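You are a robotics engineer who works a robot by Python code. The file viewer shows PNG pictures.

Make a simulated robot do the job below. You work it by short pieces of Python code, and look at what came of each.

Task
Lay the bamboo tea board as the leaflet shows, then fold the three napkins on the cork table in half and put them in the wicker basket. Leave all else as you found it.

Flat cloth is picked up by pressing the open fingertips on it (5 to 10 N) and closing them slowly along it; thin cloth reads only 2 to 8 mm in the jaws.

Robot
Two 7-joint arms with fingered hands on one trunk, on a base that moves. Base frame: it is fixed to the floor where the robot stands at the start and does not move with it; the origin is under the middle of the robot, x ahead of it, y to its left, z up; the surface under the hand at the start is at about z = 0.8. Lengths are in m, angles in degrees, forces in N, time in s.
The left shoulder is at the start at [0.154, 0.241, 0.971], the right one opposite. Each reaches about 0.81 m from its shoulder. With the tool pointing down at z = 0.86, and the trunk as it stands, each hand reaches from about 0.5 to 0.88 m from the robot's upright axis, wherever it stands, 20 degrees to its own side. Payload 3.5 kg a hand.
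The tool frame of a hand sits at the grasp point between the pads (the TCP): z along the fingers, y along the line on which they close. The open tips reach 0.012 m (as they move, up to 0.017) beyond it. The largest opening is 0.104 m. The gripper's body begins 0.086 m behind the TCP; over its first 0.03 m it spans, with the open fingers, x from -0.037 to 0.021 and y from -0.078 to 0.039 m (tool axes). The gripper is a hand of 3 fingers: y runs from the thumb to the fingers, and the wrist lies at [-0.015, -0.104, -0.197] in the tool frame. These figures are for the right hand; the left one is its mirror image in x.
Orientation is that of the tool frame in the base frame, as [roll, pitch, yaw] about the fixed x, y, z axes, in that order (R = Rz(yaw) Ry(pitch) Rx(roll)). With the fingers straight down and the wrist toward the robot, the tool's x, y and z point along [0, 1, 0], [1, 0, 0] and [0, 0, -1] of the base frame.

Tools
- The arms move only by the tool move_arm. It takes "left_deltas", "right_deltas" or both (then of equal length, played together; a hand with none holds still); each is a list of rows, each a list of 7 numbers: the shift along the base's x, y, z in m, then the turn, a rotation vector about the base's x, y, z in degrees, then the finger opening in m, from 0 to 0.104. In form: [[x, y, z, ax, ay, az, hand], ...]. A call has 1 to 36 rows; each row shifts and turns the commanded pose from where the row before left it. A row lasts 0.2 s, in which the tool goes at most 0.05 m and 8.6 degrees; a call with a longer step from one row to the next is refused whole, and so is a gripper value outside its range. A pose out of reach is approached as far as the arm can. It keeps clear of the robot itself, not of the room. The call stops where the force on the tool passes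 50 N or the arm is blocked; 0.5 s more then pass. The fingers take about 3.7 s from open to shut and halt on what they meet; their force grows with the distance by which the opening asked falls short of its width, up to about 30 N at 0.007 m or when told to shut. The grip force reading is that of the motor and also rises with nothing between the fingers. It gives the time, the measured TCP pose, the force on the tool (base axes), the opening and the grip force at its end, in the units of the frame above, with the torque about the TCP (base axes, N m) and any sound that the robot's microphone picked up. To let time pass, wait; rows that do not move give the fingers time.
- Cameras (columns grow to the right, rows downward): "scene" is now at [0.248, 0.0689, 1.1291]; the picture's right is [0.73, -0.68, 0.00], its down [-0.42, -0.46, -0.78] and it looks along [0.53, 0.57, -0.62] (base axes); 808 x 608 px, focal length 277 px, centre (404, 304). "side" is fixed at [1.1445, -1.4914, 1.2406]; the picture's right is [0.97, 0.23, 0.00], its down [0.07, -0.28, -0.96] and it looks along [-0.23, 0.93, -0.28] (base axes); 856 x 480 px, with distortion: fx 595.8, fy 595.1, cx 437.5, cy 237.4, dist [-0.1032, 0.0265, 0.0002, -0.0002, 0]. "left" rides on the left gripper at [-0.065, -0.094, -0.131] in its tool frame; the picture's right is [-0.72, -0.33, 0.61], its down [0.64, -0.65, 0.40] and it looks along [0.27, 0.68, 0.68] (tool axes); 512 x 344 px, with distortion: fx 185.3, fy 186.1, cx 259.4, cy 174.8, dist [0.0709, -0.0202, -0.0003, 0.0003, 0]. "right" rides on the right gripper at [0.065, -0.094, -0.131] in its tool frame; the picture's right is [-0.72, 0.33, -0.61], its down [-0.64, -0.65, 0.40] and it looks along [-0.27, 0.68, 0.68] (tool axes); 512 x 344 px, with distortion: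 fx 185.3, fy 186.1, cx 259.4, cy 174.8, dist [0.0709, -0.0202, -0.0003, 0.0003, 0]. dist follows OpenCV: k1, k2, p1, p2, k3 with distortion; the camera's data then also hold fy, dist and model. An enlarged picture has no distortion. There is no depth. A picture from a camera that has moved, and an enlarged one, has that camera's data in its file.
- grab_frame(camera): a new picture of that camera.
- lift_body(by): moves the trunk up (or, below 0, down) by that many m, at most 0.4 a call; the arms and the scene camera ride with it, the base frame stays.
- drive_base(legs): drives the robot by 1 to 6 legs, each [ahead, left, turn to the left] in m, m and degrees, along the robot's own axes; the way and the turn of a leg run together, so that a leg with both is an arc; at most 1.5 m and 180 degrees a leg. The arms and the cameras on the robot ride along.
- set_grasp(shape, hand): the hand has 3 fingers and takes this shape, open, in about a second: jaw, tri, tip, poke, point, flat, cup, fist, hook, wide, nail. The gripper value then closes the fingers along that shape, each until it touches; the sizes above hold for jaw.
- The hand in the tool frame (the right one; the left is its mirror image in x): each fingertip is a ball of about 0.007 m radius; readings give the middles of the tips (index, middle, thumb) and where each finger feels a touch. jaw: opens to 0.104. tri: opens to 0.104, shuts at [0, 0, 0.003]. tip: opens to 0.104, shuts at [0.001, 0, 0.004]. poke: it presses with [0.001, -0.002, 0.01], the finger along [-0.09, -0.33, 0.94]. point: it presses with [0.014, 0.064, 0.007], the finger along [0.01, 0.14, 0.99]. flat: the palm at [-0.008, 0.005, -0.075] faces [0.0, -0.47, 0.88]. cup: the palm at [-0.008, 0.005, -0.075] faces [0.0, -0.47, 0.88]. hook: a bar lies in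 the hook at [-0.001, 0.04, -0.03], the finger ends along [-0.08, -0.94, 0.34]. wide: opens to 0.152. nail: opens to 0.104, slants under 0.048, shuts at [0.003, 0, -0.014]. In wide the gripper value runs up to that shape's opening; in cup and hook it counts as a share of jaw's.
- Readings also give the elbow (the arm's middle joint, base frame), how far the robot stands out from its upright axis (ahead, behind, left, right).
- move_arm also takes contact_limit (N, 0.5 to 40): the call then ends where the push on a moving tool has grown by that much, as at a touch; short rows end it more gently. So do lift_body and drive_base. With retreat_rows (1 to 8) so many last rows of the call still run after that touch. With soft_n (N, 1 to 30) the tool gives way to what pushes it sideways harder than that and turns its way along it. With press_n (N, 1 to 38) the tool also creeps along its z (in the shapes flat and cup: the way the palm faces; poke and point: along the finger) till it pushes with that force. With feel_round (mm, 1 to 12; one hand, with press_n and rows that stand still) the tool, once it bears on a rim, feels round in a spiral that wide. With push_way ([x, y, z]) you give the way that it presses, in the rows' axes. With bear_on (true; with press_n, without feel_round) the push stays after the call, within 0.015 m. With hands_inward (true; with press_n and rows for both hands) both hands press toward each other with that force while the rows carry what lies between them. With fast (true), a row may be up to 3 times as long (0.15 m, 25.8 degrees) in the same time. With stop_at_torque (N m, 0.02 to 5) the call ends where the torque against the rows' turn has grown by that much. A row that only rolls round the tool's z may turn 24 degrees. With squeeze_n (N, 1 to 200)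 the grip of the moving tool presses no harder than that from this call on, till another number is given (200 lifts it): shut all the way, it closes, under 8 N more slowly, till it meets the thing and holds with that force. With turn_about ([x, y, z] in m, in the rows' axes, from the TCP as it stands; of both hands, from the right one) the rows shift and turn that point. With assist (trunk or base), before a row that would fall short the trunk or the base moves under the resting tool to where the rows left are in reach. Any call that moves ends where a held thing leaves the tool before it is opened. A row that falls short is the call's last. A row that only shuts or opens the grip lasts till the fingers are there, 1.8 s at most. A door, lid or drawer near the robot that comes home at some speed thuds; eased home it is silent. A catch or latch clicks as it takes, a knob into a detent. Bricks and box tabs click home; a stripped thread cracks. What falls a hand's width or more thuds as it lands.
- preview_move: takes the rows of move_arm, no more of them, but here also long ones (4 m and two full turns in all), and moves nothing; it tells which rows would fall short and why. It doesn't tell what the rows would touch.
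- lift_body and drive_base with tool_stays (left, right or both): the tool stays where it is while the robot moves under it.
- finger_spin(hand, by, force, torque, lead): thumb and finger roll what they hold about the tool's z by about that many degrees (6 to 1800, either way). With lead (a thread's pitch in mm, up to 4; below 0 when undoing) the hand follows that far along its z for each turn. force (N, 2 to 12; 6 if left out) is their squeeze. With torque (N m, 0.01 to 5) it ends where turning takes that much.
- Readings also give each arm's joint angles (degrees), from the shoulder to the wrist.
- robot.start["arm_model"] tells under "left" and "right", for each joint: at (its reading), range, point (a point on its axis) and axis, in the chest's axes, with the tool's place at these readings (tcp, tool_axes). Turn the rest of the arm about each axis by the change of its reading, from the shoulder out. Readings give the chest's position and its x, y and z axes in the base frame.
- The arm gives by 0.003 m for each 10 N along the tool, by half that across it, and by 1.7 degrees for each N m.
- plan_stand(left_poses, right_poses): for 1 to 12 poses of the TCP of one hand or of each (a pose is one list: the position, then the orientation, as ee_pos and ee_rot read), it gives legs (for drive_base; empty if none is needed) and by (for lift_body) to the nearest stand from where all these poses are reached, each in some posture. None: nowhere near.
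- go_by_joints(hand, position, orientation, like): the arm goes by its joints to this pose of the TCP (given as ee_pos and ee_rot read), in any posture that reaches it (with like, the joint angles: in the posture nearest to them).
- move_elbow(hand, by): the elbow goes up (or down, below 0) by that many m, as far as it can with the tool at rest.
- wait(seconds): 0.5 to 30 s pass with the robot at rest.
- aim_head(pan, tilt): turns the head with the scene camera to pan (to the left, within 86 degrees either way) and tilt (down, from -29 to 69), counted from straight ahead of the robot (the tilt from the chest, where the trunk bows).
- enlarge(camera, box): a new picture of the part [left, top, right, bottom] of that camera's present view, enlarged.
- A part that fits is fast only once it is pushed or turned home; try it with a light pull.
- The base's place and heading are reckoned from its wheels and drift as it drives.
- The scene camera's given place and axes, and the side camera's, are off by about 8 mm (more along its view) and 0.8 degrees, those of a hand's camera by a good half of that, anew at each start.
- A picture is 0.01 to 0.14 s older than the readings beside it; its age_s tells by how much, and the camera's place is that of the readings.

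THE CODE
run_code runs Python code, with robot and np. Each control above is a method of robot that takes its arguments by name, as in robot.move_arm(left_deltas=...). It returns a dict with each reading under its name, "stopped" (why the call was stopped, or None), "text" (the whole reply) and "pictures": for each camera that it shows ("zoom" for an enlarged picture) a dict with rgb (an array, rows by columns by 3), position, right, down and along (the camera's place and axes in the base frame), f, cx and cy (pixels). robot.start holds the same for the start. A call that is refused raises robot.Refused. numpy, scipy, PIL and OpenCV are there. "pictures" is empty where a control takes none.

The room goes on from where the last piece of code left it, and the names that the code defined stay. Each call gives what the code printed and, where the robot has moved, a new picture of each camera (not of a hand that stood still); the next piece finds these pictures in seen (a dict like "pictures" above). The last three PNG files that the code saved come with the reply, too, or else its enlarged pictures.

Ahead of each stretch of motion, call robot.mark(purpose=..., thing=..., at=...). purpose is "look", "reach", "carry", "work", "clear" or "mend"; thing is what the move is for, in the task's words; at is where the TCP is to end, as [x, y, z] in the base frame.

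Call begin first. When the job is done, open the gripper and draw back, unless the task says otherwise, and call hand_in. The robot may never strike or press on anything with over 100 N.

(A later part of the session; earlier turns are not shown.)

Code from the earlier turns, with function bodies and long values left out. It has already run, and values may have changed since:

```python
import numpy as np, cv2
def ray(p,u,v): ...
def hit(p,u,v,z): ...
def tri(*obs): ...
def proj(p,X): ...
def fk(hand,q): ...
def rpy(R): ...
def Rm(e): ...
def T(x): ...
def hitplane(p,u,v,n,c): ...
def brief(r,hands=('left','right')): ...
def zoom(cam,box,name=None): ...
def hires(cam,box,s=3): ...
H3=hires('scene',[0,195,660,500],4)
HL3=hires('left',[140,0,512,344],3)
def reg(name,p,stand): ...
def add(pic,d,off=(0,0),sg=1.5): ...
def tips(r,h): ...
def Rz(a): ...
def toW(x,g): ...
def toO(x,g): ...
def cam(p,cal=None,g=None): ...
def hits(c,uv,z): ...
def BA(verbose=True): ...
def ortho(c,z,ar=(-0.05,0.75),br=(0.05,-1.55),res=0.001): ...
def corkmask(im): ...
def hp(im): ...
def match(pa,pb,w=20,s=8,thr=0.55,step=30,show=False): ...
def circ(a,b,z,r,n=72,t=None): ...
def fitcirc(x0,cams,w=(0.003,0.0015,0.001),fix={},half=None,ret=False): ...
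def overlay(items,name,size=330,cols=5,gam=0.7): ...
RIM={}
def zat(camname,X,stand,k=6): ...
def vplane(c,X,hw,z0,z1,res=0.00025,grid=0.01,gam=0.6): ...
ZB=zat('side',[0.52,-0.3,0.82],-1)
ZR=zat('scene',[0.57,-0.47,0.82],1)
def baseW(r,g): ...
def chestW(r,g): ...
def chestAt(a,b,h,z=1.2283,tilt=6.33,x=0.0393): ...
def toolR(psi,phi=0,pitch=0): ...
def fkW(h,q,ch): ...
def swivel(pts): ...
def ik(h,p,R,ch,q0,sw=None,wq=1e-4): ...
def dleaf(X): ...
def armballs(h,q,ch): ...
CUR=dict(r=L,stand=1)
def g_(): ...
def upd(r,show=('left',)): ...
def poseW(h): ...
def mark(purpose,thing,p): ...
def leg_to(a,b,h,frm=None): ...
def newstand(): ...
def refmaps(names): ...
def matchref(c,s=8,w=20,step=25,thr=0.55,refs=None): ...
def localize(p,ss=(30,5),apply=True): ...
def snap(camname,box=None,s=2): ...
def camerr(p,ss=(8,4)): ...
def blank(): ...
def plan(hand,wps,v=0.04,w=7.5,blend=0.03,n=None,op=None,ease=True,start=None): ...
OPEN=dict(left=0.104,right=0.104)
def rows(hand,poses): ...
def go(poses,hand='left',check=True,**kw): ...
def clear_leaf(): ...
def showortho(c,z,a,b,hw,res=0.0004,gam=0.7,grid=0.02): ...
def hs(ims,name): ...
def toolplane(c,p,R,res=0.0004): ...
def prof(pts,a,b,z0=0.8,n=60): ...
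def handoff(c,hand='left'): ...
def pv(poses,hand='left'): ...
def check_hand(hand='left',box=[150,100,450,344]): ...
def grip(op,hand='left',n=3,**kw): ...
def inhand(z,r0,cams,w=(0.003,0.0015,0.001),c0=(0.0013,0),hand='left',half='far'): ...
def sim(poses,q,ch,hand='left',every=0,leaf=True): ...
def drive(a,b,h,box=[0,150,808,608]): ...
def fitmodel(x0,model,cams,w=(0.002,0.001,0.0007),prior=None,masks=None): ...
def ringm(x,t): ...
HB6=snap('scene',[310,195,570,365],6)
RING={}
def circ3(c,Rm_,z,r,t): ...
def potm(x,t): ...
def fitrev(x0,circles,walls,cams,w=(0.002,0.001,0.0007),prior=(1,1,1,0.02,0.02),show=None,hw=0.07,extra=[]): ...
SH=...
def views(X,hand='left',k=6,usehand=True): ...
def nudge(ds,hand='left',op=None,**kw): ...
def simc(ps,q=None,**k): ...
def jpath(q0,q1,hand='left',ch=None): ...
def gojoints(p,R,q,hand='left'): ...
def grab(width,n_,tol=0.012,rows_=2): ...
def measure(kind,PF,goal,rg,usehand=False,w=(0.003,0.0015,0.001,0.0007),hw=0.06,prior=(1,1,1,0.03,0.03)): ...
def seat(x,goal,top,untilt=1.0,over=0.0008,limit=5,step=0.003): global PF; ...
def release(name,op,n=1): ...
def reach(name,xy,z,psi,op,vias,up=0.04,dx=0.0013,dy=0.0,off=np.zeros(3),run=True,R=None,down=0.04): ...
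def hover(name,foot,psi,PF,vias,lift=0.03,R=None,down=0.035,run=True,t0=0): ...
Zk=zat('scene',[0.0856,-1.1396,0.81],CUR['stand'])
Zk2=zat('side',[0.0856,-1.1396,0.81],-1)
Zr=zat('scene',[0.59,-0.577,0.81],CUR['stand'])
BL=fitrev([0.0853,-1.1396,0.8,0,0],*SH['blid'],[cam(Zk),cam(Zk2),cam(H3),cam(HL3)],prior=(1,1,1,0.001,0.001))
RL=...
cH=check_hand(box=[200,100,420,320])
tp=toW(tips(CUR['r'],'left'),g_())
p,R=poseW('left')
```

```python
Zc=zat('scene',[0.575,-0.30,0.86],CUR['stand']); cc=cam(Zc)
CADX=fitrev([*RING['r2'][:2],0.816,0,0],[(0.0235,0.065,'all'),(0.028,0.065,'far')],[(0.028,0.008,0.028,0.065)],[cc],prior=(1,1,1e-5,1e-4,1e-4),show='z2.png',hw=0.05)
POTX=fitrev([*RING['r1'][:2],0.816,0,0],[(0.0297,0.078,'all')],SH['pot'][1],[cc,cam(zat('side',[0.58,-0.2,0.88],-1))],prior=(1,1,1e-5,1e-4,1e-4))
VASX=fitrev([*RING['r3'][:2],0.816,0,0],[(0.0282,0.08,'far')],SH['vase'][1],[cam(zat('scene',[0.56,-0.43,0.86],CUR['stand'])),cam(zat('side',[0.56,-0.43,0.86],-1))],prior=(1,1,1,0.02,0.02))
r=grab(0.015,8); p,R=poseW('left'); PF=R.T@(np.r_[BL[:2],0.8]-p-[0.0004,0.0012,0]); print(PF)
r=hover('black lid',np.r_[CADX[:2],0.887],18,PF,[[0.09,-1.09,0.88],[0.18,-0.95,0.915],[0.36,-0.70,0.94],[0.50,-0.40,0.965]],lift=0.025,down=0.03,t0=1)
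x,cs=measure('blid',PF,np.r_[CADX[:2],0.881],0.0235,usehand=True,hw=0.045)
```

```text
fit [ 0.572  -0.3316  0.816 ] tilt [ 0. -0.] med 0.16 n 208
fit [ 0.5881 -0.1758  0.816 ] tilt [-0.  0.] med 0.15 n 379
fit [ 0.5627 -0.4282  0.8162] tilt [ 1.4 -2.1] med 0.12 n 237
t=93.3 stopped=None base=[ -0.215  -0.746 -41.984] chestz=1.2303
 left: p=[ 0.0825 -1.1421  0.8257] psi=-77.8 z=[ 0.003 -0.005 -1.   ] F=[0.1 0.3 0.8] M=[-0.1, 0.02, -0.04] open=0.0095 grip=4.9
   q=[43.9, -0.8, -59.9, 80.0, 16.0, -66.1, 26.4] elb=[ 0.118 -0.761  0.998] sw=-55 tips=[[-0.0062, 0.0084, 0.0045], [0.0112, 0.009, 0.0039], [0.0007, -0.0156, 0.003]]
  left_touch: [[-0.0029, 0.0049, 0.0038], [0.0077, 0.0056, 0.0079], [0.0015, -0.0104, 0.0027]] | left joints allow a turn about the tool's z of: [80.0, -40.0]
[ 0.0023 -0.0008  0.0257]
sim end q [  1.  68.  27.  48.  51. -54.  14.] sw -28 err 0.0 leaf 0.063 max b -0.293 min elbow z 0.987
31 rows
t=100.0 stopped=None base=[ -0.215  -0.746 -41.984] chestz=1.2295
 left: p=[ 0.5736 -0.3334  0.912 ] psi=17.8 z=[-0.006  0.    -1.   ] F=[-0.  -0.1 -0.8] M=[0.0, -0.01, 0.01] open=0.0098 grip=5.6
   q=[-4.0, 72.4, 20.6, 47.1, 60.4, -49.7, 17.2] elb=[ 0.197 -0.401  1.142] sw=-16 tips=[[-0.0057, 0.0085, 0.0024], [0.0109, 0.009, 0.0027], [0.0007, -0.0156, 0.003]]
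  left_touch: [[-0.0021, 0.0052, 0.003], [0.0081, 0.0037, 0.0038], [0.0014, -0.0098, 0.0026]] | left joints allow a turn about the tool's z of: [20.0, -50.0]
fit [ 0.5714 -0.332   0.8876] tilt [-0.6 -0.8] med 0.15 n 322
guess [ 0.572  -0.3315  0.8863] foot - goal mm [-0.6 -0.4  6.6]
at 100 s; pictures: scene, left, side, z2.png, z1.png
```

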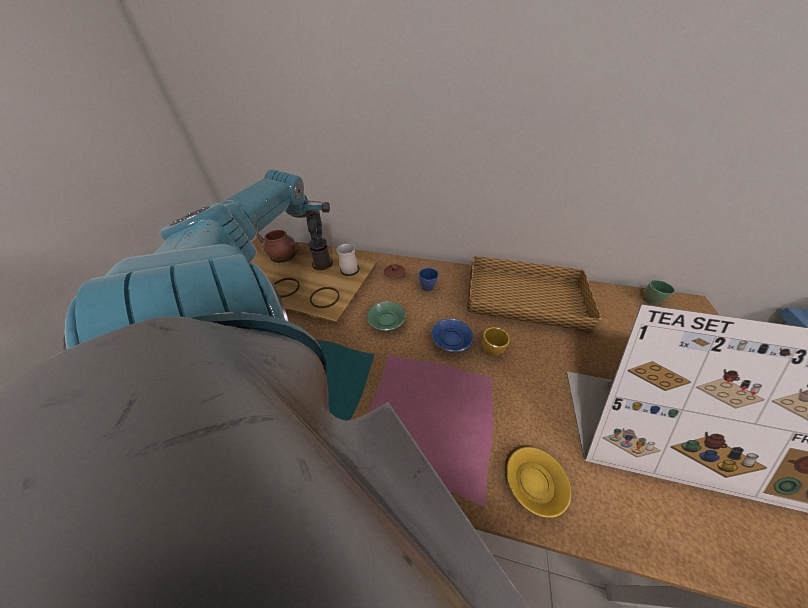

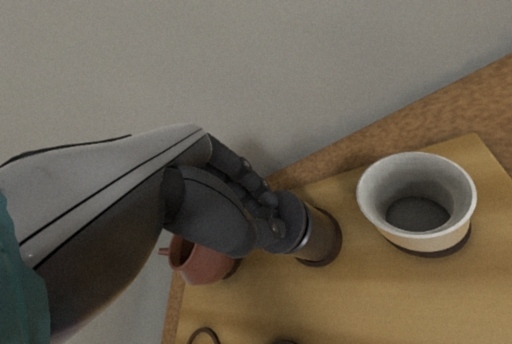

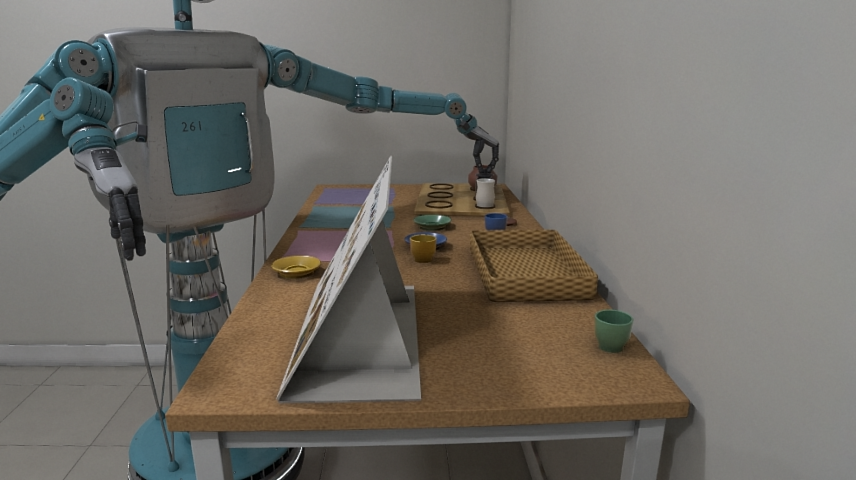

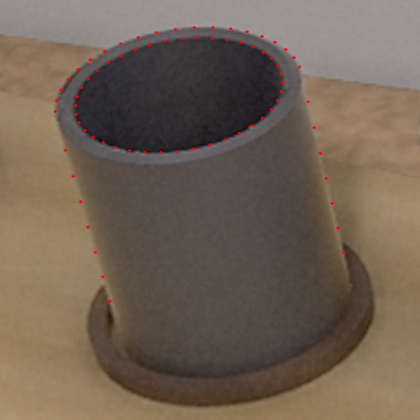

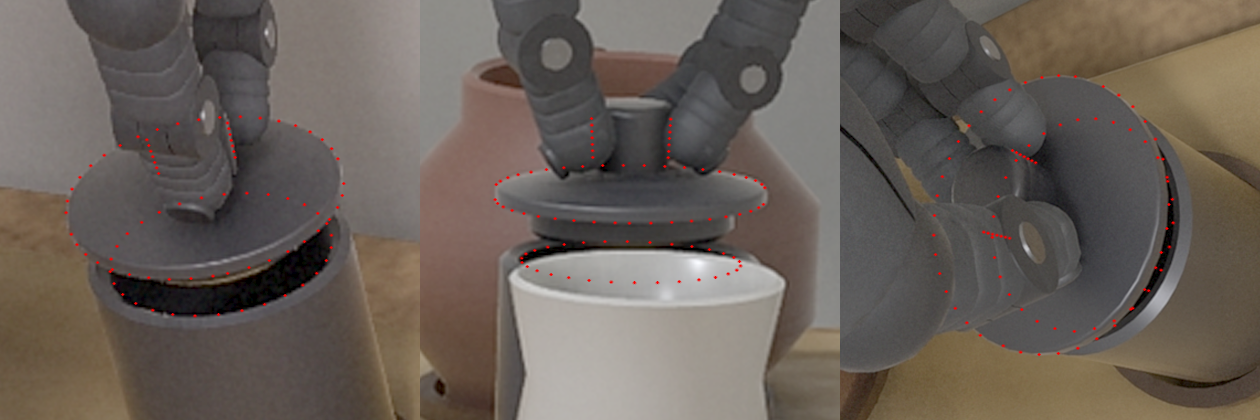

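```python
r=seat(x,np.r_[CADX[:2],0.874],0.881,untilt=0.5,limit=4)
x,cs=measure('blid',PF,np.r_[CADX[:2],0.881],0.028,usehand=True,hw=0.045)
cv=[cam(zat('scene',[0.56,-0.43,0.86],CUR['stand'])),cam(zat('side',[0.56,-0.43,0.86],-1)),cam(snap('left',[330,120,512,290],4))]
VASX=fitrev([*RING['r3'][:2],0.816,0,0],[(0.0282,0.08,'far')],SH['vase'][1],cv,prior=(1,1,1,0.02,0.02),show='z2.png',hw=0.06)
hs([vplane(cv[1],RING['r3'],0.04,0.8,0.905,res=0.00016,grid=0.005),vplane(cv[0],RING['r3'],0.04,0.78,0.92,res=0.0002,grid=0.005)],'z3.png')
```

```text
t=101.7 stopped=None base=[ -0.215  -0.746 -41.984] chestz=1.2296
 left: p=[ 0.5745 -0.3332  0.8986] psi=17.7 z=[-0.005  0.009 -1.   ] F=[-0.8  0.2  1. ] M=[-0.01, -0.1, -0.03] open=0.0098 grip=5.8
   q=[0.3, 71.3, 16.5, 44.7, 59.5, -48.1, 16.3] elb=[ 0.2   -0.407  1.136] sw=-16 tips=[[-0.0057, 0.0085, 0.0024], [0.0109, 0.009, 0.0027], [0.0007, -0.0156, 0.003]]
  left_touch: [[-0.0027, 0.0051, 0.0034], [0.0077, 0.0048, 0.0048], [0.0006, -0.01, 0.003]] | left joints allow a turn about the tool's z of: [10.0, -50.0]
fit [ 0.572  -0.3314  0.8753] tilt [-2.5  1.3] med 0.23 n 299
guess [ 0.5724 -0.3317  0.8742] foot - goal mm [ 0.   0.3 -5.7]
fit [ 0.5627 -0.4281  0.8161] tilt [ 1.4 -2.1] med 0.11 n 301
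at 102 s; pictures: scene, left, side, z1.png, z2.png, z3.png
```

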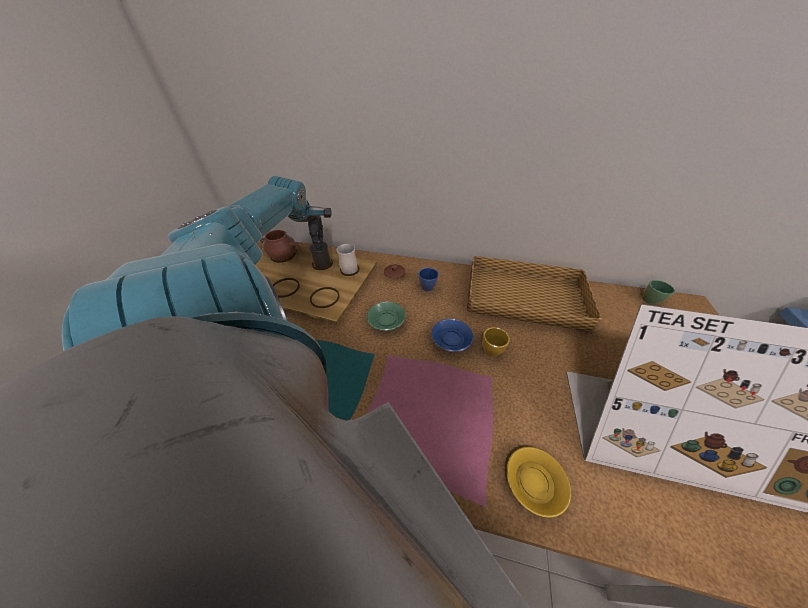

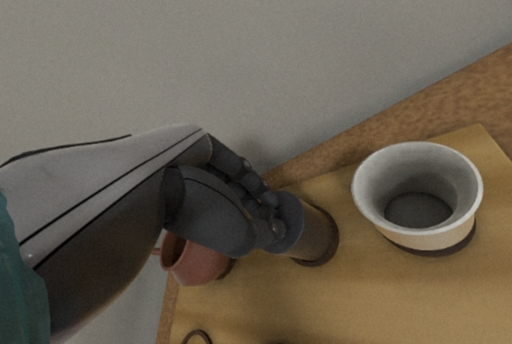

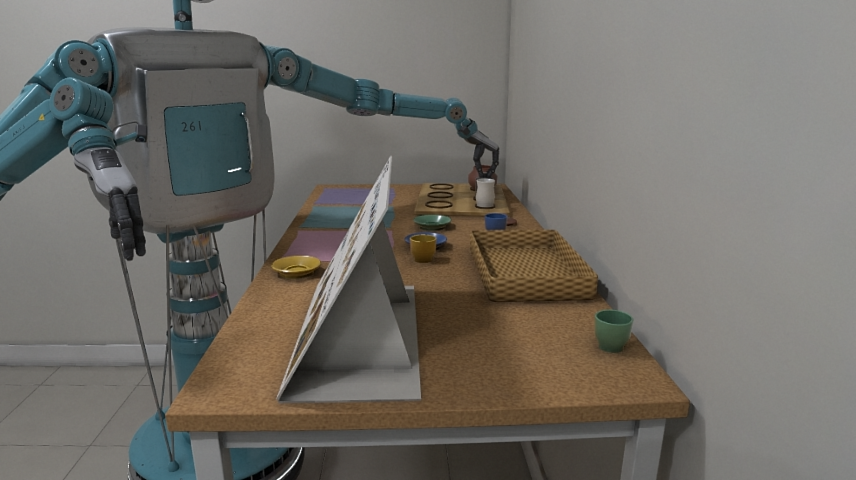

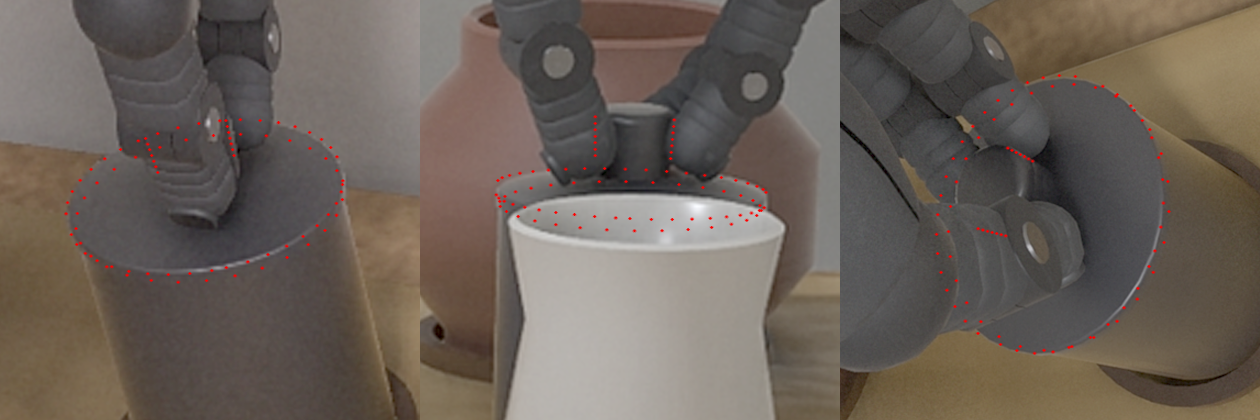

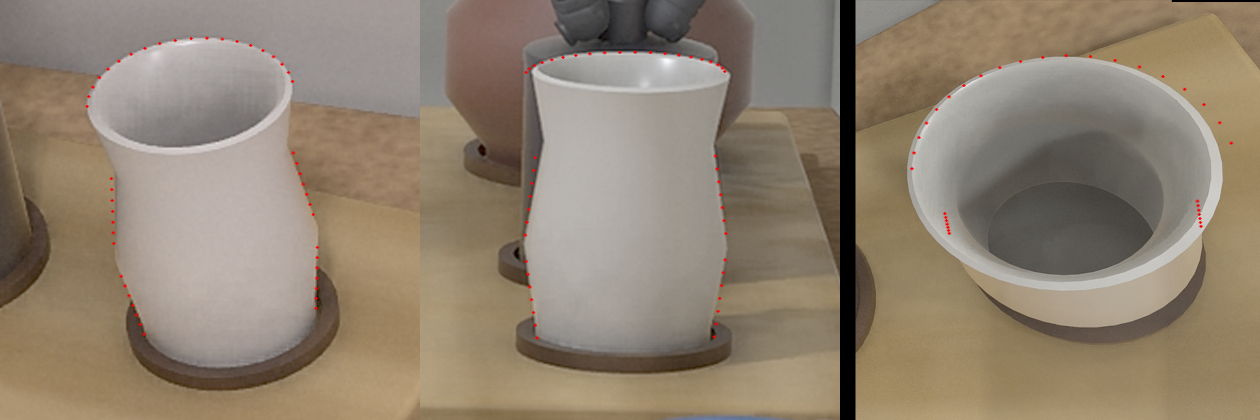

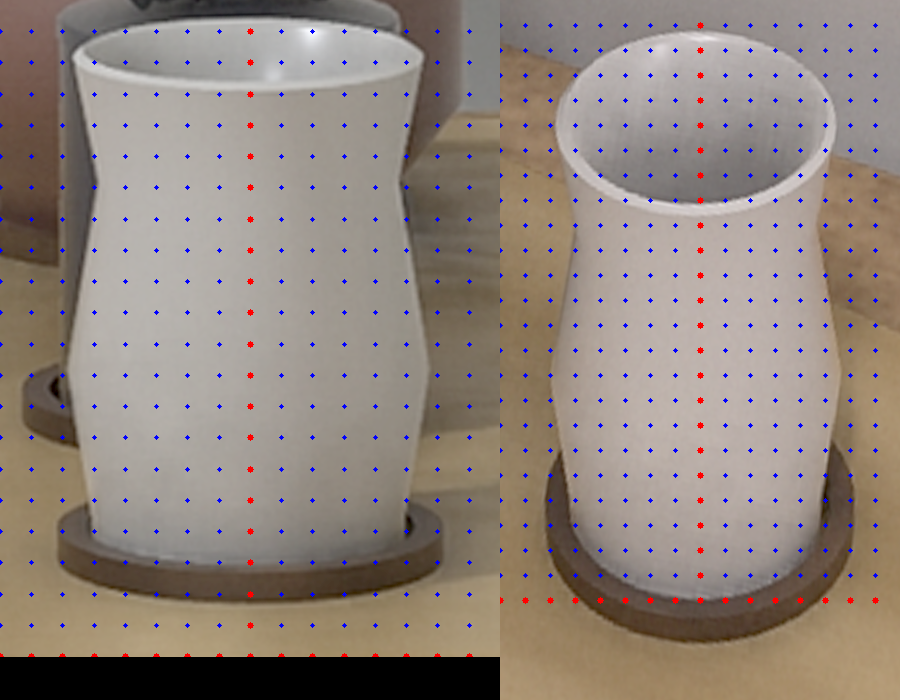

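```python
r=release('black lid',0.04)
r=reach('teapot lid',RL,0.8255,3,0.04,[[0.572,-0.39,0.945],[0.59,-0.54,0.935]],up=0.04,dx=0.002,dy=-0.001,off=np.array([0,0.0005,0]),down=0.04)
cH=check_hand(box=[200,100,460,340]); tp=toW(tips(CUR['r'],'left'),g_()); p,R=poseW('left')
overlay([(cH,p,0.04,[tp,circ(*RL[:2],0.827,0.0085,20)]),(cam(zat('scene',p,CUR['stand'])),p,0.04,[tp,circ(*RL[:2],0.827,0.0085,20)])],'z1.png',size=400,gam=0.6)
```

```text
t=103.1 stopped=None base=[ -0.215  -0.746 -41.984] chestz=1.2295
 left: p=[ 0.5744 -0.3332  0.8974] psi=17.8 z=[-0.007  0.009 -1.   ] F=[-0.2 -0.   0. ] M=[0.0, -0.02, 0.01] open=0.0395 grip=0.1
   q=[0.6, 71.2, 16.2, 44.6, 59.5, -48.1, 16.2] elb=[ 0.2   -0.407  1.136] sw=-16 tips=[[-0.006, 0.0264, 0.0039], [0.0112, 0.0279, 0.0032], [-0.0005, -0.0278, 0.0031]]
  left joints allow a turn about the tool's z of: [10.0, -50.0]
sim end q [ 29.  54.  -9.  54.  36. -50.  29.] sw -31 err 0.0 leaf 0.443 max b -0.294 min elbow z 1.07
14 rows
t=106.3 stopped=None base=[ -0.215  -0.746 -41.984] chestz=1.2296
 left: p=[ 0.5983 -0.5719  0.8258] psi=3.1 z=[-0.003 -0.005 -1.   ] F=[-0.4  0.3  0.1] M=[-0.05, -0.05, -0.01] open=0.0398 grip=0.1
   q=[29.9, 56.0, -14.9, 54.1, 39.7, -48.6, 31.4] elb=[ 0.229 -0.489  1.079] sw=-25 tips=[[-0.006, 0.0264, 0.0039], [0.0112, 0.0279, 0.0032], [-0.0005, -0.0278, 0.0031]]
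  left joints allow a turn about the tool's z of: [30.0, -50.0]
camerr n 31 med 0.24 span [0.13 0.14] dpos mm [ 0.7 -0.1  1.2] drot [-0.13  0.31  0.11]
true-told mm [-0.1 -0.2  0.5]
at 106 s; pictures: scene, left, side, z1.png
```

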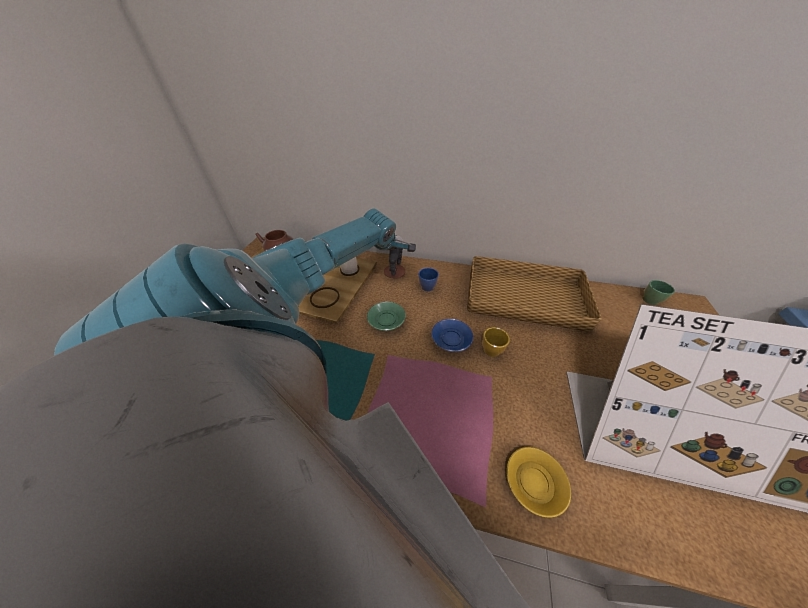

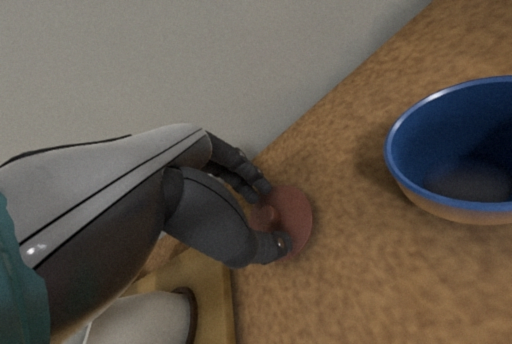

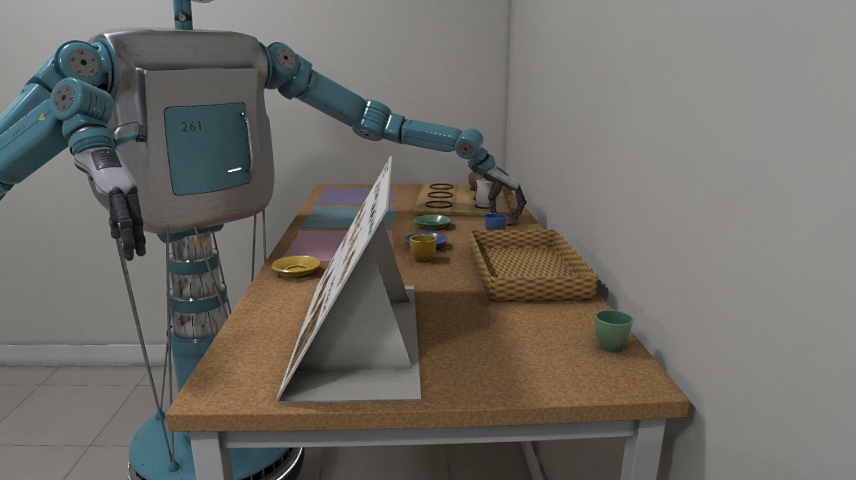

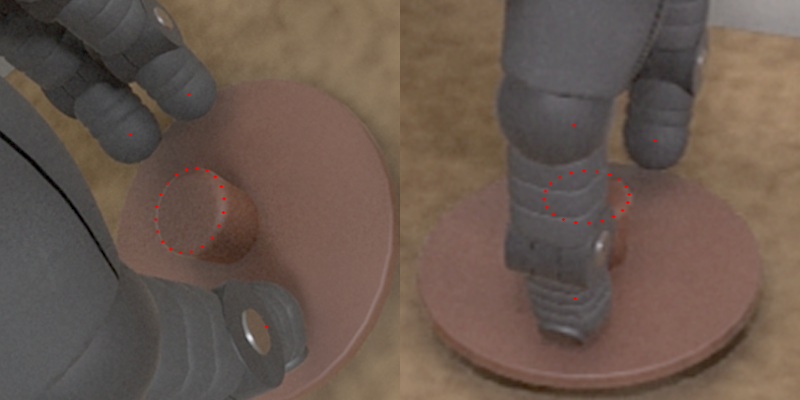

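```python
r=grab(0.015,8); p,R=poseW('left'); PF=R.T@(np.r_[RL[:2],0.8]-p); print(PF)
mark('carry','teapot lid',[0.588,-0.176,0.913])
ps=plan('left',[(p+[0,0,0.03],R),([0.58,-0.54,0.955],toolR(8)),([0.56,-0.42,0.975],toolR(18))],v=[0.02,0.035,0.04],op=0.0); simc(ps); r=go(ps)
H=drive(-0.213,-0.555,-42); upd(CUR['r'])
p,R=poseW('left'); R=toolR(20); tgt=np.r_[POTX[:2],0.900]-R@PF; mark('carry','teapot lid',tgt-[0,0,0.013])
ps=plan('left',[(tgt+[0,0,0.025],R),(tgt,R)],v=[0.03,0.015],op=0.0); simc(ps); r=go(ps)
x,cs=measure('rlid',PF,np.r_[POTX[:2],0.894],0.0297,usehand=True,hw=0.055)
```

```text
t=108.2 stopped=None base=[ -0.215  -0.746 -41.984] chestz=1.2296
 left: p=[ 0.5982 -0.572   0.8261] psi=3.1 z=[-0.003 -0.007 -1.   ] F=[-0.1  0.4  0.4] M=[-0.09, -0.02, -0.04] open=0.0064 grip=5.1
   q=[29.9, 56.1, -14.9, 54.2, 39.8, -48.6, 31.4] elb=[ 0.229 -0.489  1.079] sw=-25 tips=[[-0.0062, 0.0069, 0.0049], [0.0105, 0.0093, 0.0036], [0.0, -0.0173, 0.0026]]
  left_touch: [[-0.0017, 0.0044, 0.0042], [0.008, 0.0037, 0.0037], [0.0009, -0.011, 0.0022]] | left joints allow a turn about the tool's z of: [30.0, -50.0]
[ 0.0028 -0.0008  0.0261]
sim end q [-11.  69.  36.  75.  45. -69.  35.] sw -25 err 0.0 leaf 0.444 max b -0.337 min elbow z 1.08
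t=110.7 stopped=None base=[ -0.215  -0.746 -41.984] chestz=1.2302
 left: p=[ 0.5601 -0.4197  0.9749] psi=18.0 z=[-0.001  0.002 -1.   ] F=[-1.3  0.2 -1.4] M=[0.01, -0.2, -0.02] open=0.0067 grip=8.0
   q=[-15.0, 71.2, 36.0, 74.6, 47.8, -67.5, 36.9] elb=[ 0.183 -0.387  1.144] sw=-21 tips=[[-0.0061, 0.0073, 0.0045], [0.0105, 0.0093, 0.0036], [0.0, -0.0173, 0.0026]]
  left_touch: [[-0.0033, 0.0029, 0.0046], [0.0078, 0.0035, 0.0047], [0.0006, -0.0109, 0.0032]] | left joints allow a turn about the tool's z of: [50.0, -80.0]
[-0.1267, 0.1433, -0.02] None
localize n 188 inl 169 med 0.14 span [0.625 1.425] base [ -0.2128  -0.5553 -41.9876] change [0.0008 0.0009 0.0964]
t=112.6 stopped=None base=[ -0.213  -0.555 -41.988] chestz=1.2302
 left: p=[ 0.5636 -0.2295  0.9747] psi=17.9 z=[-0.001  0.003 -1.   ] F=[ 0.2  0.7 -2.3] M=[-0.06, -0.07, -0.03] open=0.0062 grip=8.7
   q=[-15.0, 71.2, 36.0, 74.6, 47.7, -67.5, 36.9] elb=[ 0.186 -0.197  1.144] sw=-21 tips=[[-0.0061, 0.0058, 0.005], [0.0105, 0.0093, 0.0036], [0.0, -0.0173, 0.0026]]
  left_touch: [[-0.0031, 0.0034, 0.0046], [0.0086, 0.0036, 0.0047], [0.0008, -0.0107, 0.0033]]
sim end q [  3.  72.  15.  52.  53. -54.  27.] sw -18 err 0.0 leaf 0.663 max b -0.142 min elbow z 1.143
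t=114.4 stopped=None base=[ -0.213  -0.553 -42.388] chestz=1.2302
 left: p=[ 0.5899 -0.1785  0.9263] psi=20.1 z=[ 0.003  0.003 -1.   ] F=[-0.1  0.4 -1.1] M=[-0.05, -0.01, -0.02] open=0.0062 grip=7.9
   q=[1.3, 73.5, 14.2, 52.7, 54.4, -53.2, 28.8] elb=[ 0.208 -0.215  1.147] sw=-15 tips=[[-0.0061, 0.0058, 0.005], [0.0105, 0.0093, 0.0036], [0.0, -0.0173, 0.0026]]
  left_touch: [[-0.0032, 0.0035, 0.0046], [0.0081, 0.0041, 0.0035], [0.0009, -0.0103, 0.0029]] | left joints allow a turn about the tool's z of: [30.0, -50.0]
fit [ 0.586  -0.1758  0.9004] tilt [2.1 1.4] med 0.18 n 365
guess [ 0.5883 -0.1761  0.9002] foot - goal mm [-2.1 -0.   6.4]
at 114 s; pictures: scene, right, left, side, z0.png, z1.png
```

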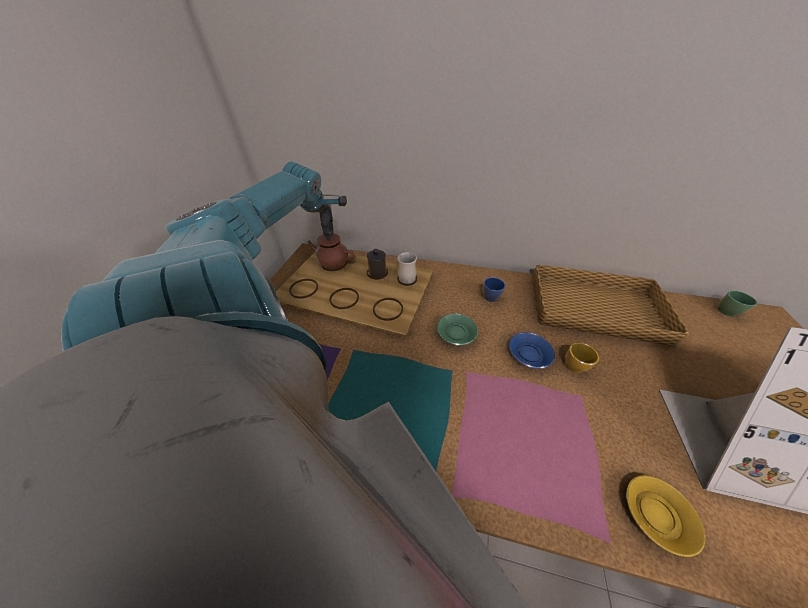

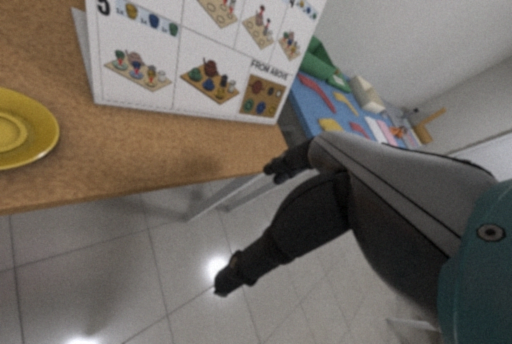

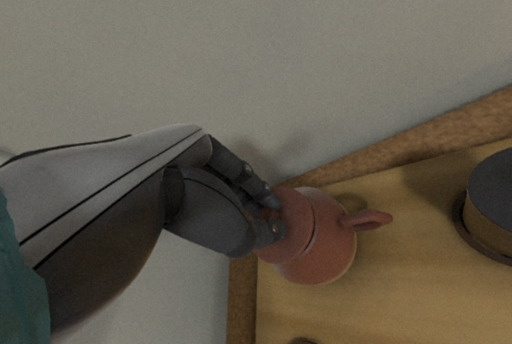

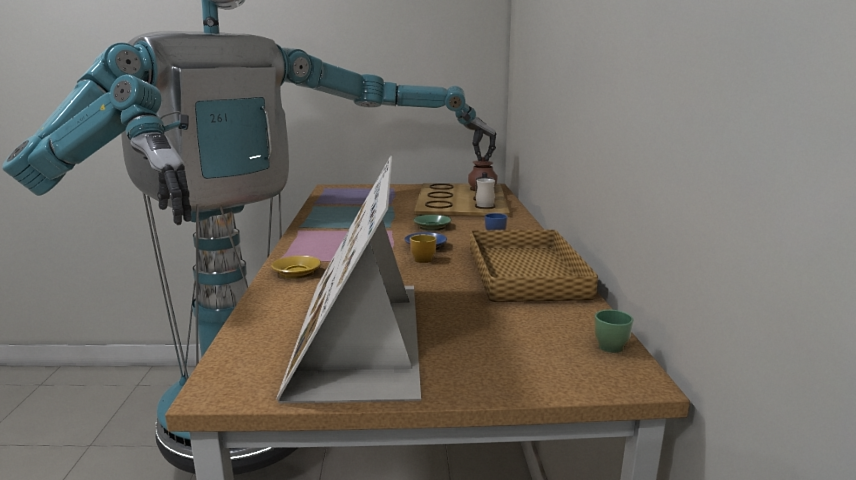

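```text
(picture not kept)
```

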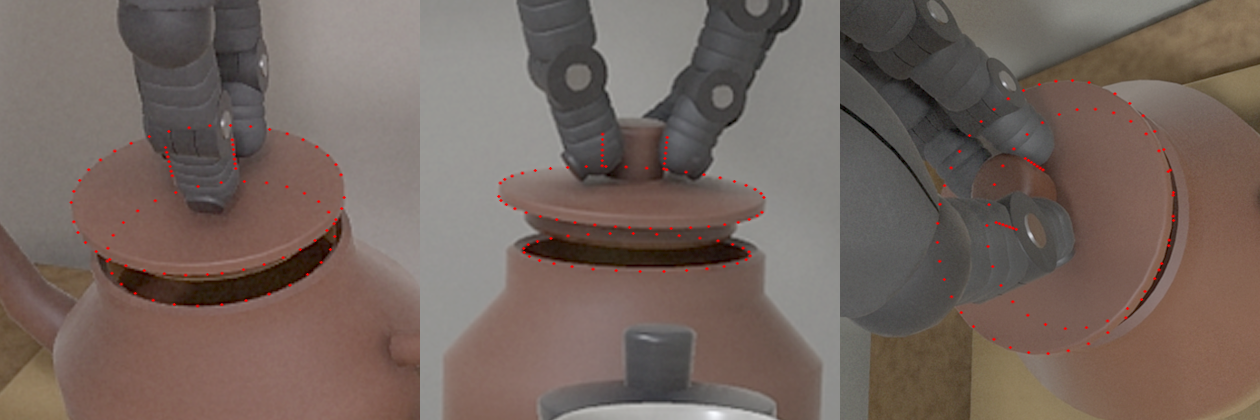

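```python
r=seat(x,np.r_[POTX[:2],0.887],0.894,untilt=0.8,limit=4)
x,cs=measure('rlid',PF,np.r_[POTX[:2],0.894],0.034,usehand=True,hw=0.055)
SH['saucer']=([(0.052,0.0205,'far'),(0.0215,0.012,'all')],[])
H6=snap('scene',[420,300,720,570],5); c6=cam(H6)
def saum(x,t):
    a,b,zr,rr,zi,ri,ro=x; return [(circ(a,b,zr,rr,t=t),'far'),(circ(a,b,zi,ri,t=t),'all'),(circ(a,b,zi,ro,t=t),'far')]
SAU={}; items=[]
for k in('gS','bS','yS'):
    cs_=[c6,cam(H3)]+([cam(HL3)] if k!='gS' else [cam(HB6)])
    xx,e=fitmodel([RIM[k][0],RIM[k][1]+(0.002 if k=='gS' else 0),0.8205,0.052,0.8095,0.0215,0.0255],saum,cs_,w=(0.002,0.0015,0.001,0.0007)); SAU[k]=xx; print(k,xx,e)
    items+=[(c,xx[:3]-[0,0,0.005],0.07,[m[0][::4] for m in saum(xx,np.linspace(0,6.28,120))]) for c in cs_[:2]]
overlay(items,'z2.png',size=400,cols=3)
```

```text
t=115.9 stopped=None base=[ -0.213  -0.553 -42.388] chestz=1.2302
 left: p=[ 0.5913 -0.1775  0.9129] psi=20.0 z=[ 0.018 -0.025 -1.   ] F=[-0.9  0.4  0.1] M=[-0.04, -0.1, -0.03] open=0.0062 grip=8.2
   q=[3.0, 71.7, 13.7, 50.3, 55.2, -50.7, 26.6] elb=[ 0.207 -0.218  1.138] sw=-17 tips=[[-0.0061, 0.0058, 0.005], [0.0105, 0.0093, 0.0036], [0.0, -0.0173, 0.0026]]
  left_touch: [[-0.0034, 0.0029, 0.0037], [0.0082, 0.0035, 0.0038], [0.001, -0.0102, 0.003]] | left joints allow a turn about the tool's z of: [20.0, -50.0]
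fit [ 0.5875 -0.1758  0.8887] tilt [-1.9  2.2] med 0.23 n 315
guess [ 0.5877 -0.1756  0.8869] foot - goal mm [-0.5  0.  -5.3]
gS [ 0.3934 -0.5997  0.8205  0.0521  0.8089  0.0213  0.0261] 0.05
bS [ 0.3679 -0.7798  0.8211  0.0519  0.8089  0.0214  0.0261] 0.06
yS [ 0.0842 -0.9574  0.82    0.0522  0.809   0.0214  0.026 ] 0.04
at 116 s; pictures: scene, left, side, z1.png, z2.png
```

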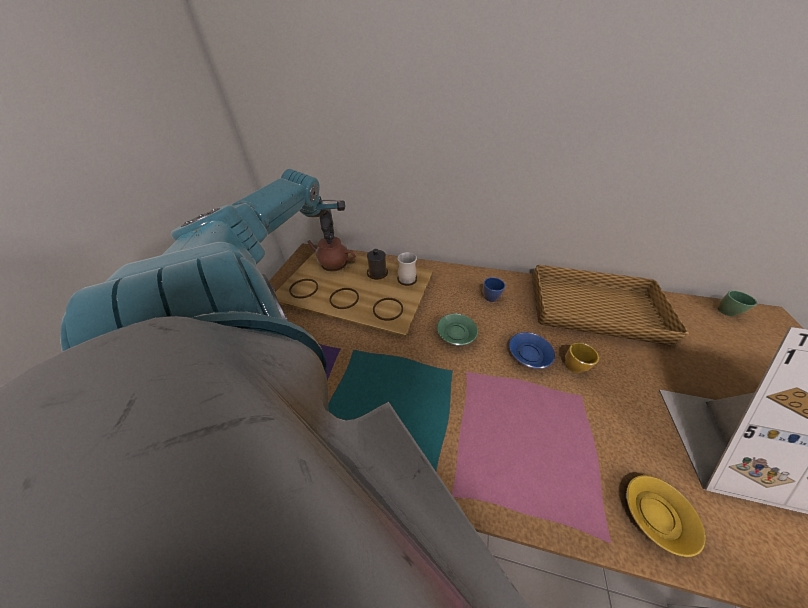

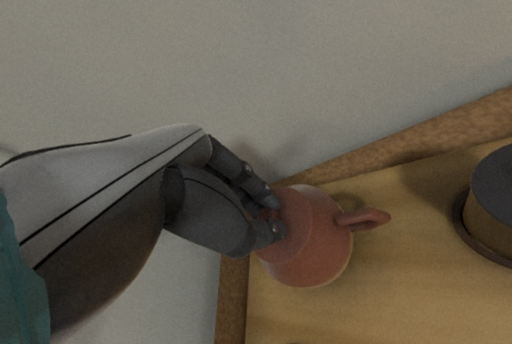

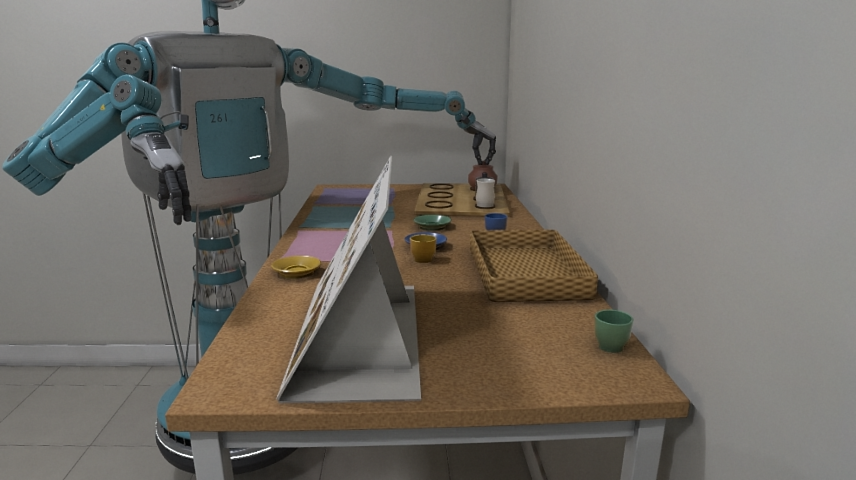

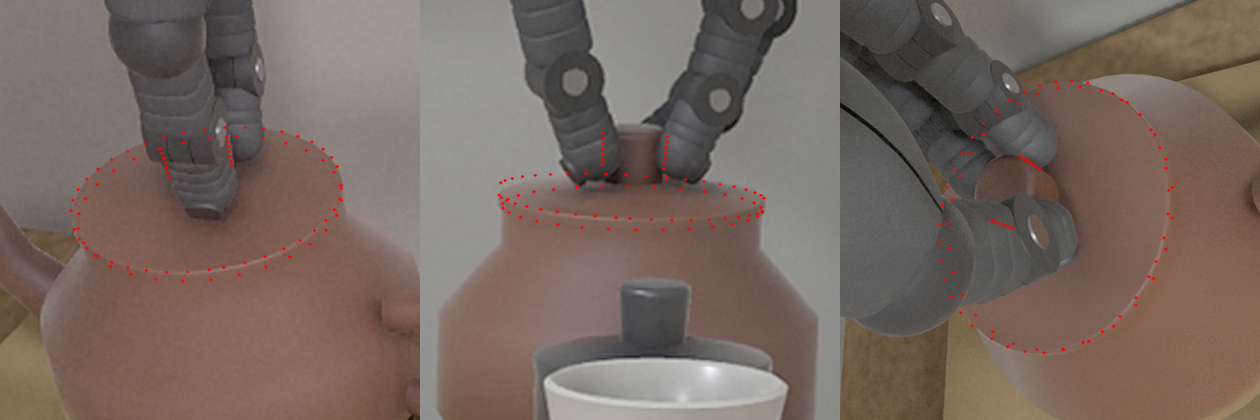

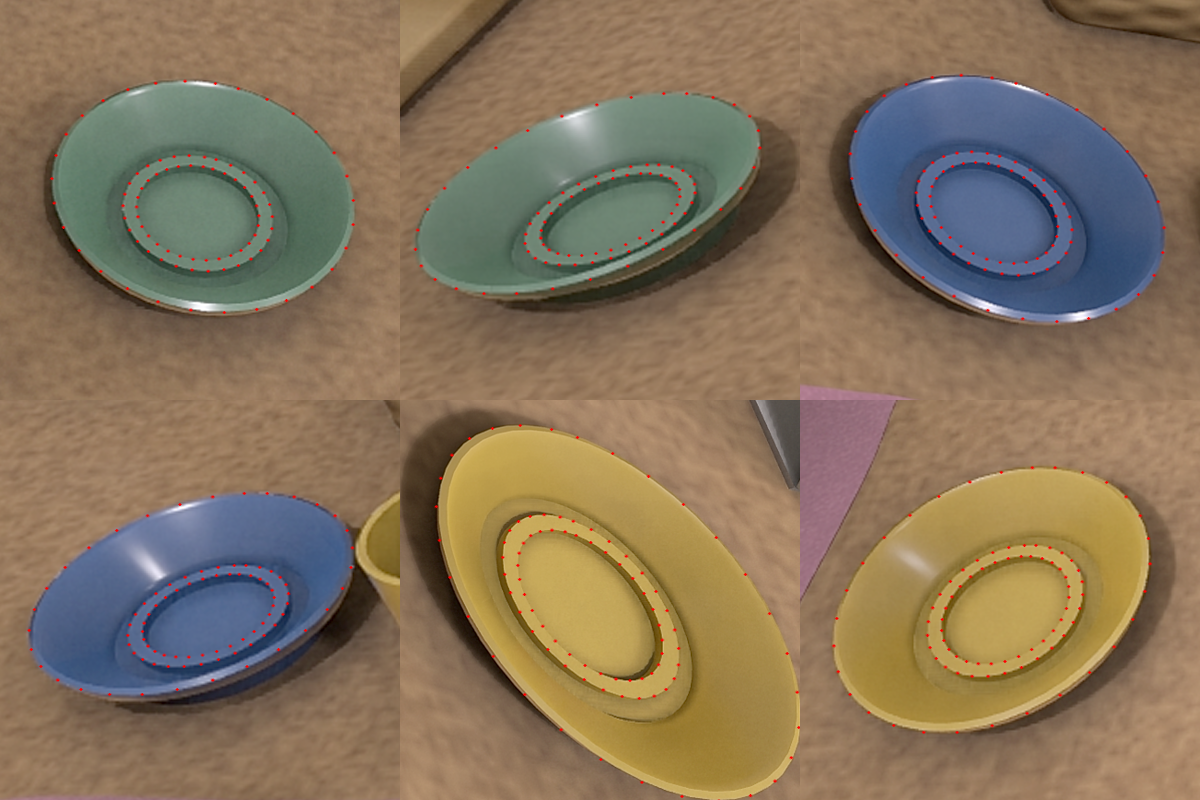

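```python
r=release('teapot lid',0.04)
p,R0=poseW('left'); R=toolR(-10); tgt=np.r_[SAU['gS'][:2],0.8155]; mark('reach','green saucer',tgt)
ps=plan('left',[(p+[0,0,0.035],R0,0.04),([0.50,-0.33,0.96],toolR(10),0.06),(tgt+[0,0.0,0.085],R,0.104)],v=[0.022,0.042,0.042]); simc(ps); r=go(ps)
r=robot.set_grasp(shape='wide',hand='left'); upd(r); OPEN['left']=0.152
ps=plan('left',[(tgt+[0,0,0.03]-R@[0.0013,-0.001,0],R,0.124)],v=0.018); r=go(ps)
p,R=poseW('left'); cH=check_hand(box=[200,100,460,340])
hs([toolplane(cam(zat('side',p+[0,0,0.05],-1,5)),p,R)],'z1.png')
```

```text
t=117.6 stopped=None base=[ -0.213  -0.553 -42.388] chestz=1.2302
 left: p=[ 0.5913 -0.1777  0.9123] psi=20.0 z=[ 0.018 -0.025 -1.   ] F=[-0.7  0.6  0.1] M=[-0.07, -0.09, -0.04] open=0.0398 grip=0.2
   q=[3.2, 71.6, 13.5, 50.2, 55.1, -50.7, 26.7] elb=[ 0.207 -0.219  1.138] sw=-17 tips=[[-0.0066, 0.0267, 0.0034], [0.0112, 0.0271, 0.0036], [0.0002, -0.0277, 0.0035]]
  left joints allow a turn about the tool's z of: [20.0, -50.0]
sim end q [ 21.  47. -18. 116.  19. -90.  60.] sw -36 err 0.0 leaf 0.377 max b -0.136 min elbow z 1.031
t=120.9 stopped=None base=[ -0.213  -0.553 -42.388] chestz=1.2298
 left: p=[ 0.3937 -0.6     0.9007] psi=-10.0 z=[ 0.003 -0.004 -1.   ] F=[-0.6  0.3 -0.4] M=[-0.04, -0.08, 0.0] open=0.0988 grip=0.1
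   q=[24.1, 52.5, -24.8, 116.0, 22.3, -87.5, 65.4] elb=[ 0.214 -0.302  1.052] sw=-29 tips=[[-0.0059, 0.0593, 0.0024], [0.0108, 0.0588, 0.0044], [0.0002, -0.059, 0.002]]
  left joints allow a turn about the tool's z of: [220.0, -40.0]
t=121.8 stopped=None base=[ -0.213  -0.553 -42.388] chestz=1.2298
 left: p=[ 0.3937 -0.5998  0.9006] psi=-9.9 z=[ 0.003 -0.006 -1.   ] F=[ 0.1  0.2 -0.7] M=[-0.06, -0.04, -0.01] open=0.1504 grip=0.0
   q=[23.9, 52.6, -24.6, 116.1, 22.4, -87.4, 65.5] elb=[ 0.215 -0.301  1.052] sw=-29 tips=[[-0.0064, 0.0808, -0.0125], [0.0108, 0.0821, -0.0119], [0.0002, -0.0835, -0.0141]]
t=123.9 stopped=None base=[ -0.213  -0.553 -42.388] chestz=1.2298
 left: p=[ 0.394  -0.601   0.8456] psi=-10.0 z=[-0.001  0.004 -1.   ] F=[-0.6  0.5  0. ] M=[-0.05, -0.07, -0.02] open=0.1271 grip=0.0
   q=[20.5, 49.3, -27.5, 109.7, 16.6, -80.2, 66.2] elb=[ 0.2   -0.305  1.033] sw=-29 tips=[[-0.0069, 0.0677, -0.0029], [0.0108, 0.069, -0.0016], [-0.0006, -0.0711, -0.0049]]
  left joints allow a turn about the tool's z of: [210.0, -50.0]
camerr n 60 med 0.11 span [0.35 0.14] dpos mm [0.1 0.1 0.7] drot [0.03 0.11 0.03]
true-told mm [-0.2  0.2  0.5]
at 124 s; pictures: scene, left, side, z1.png
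```

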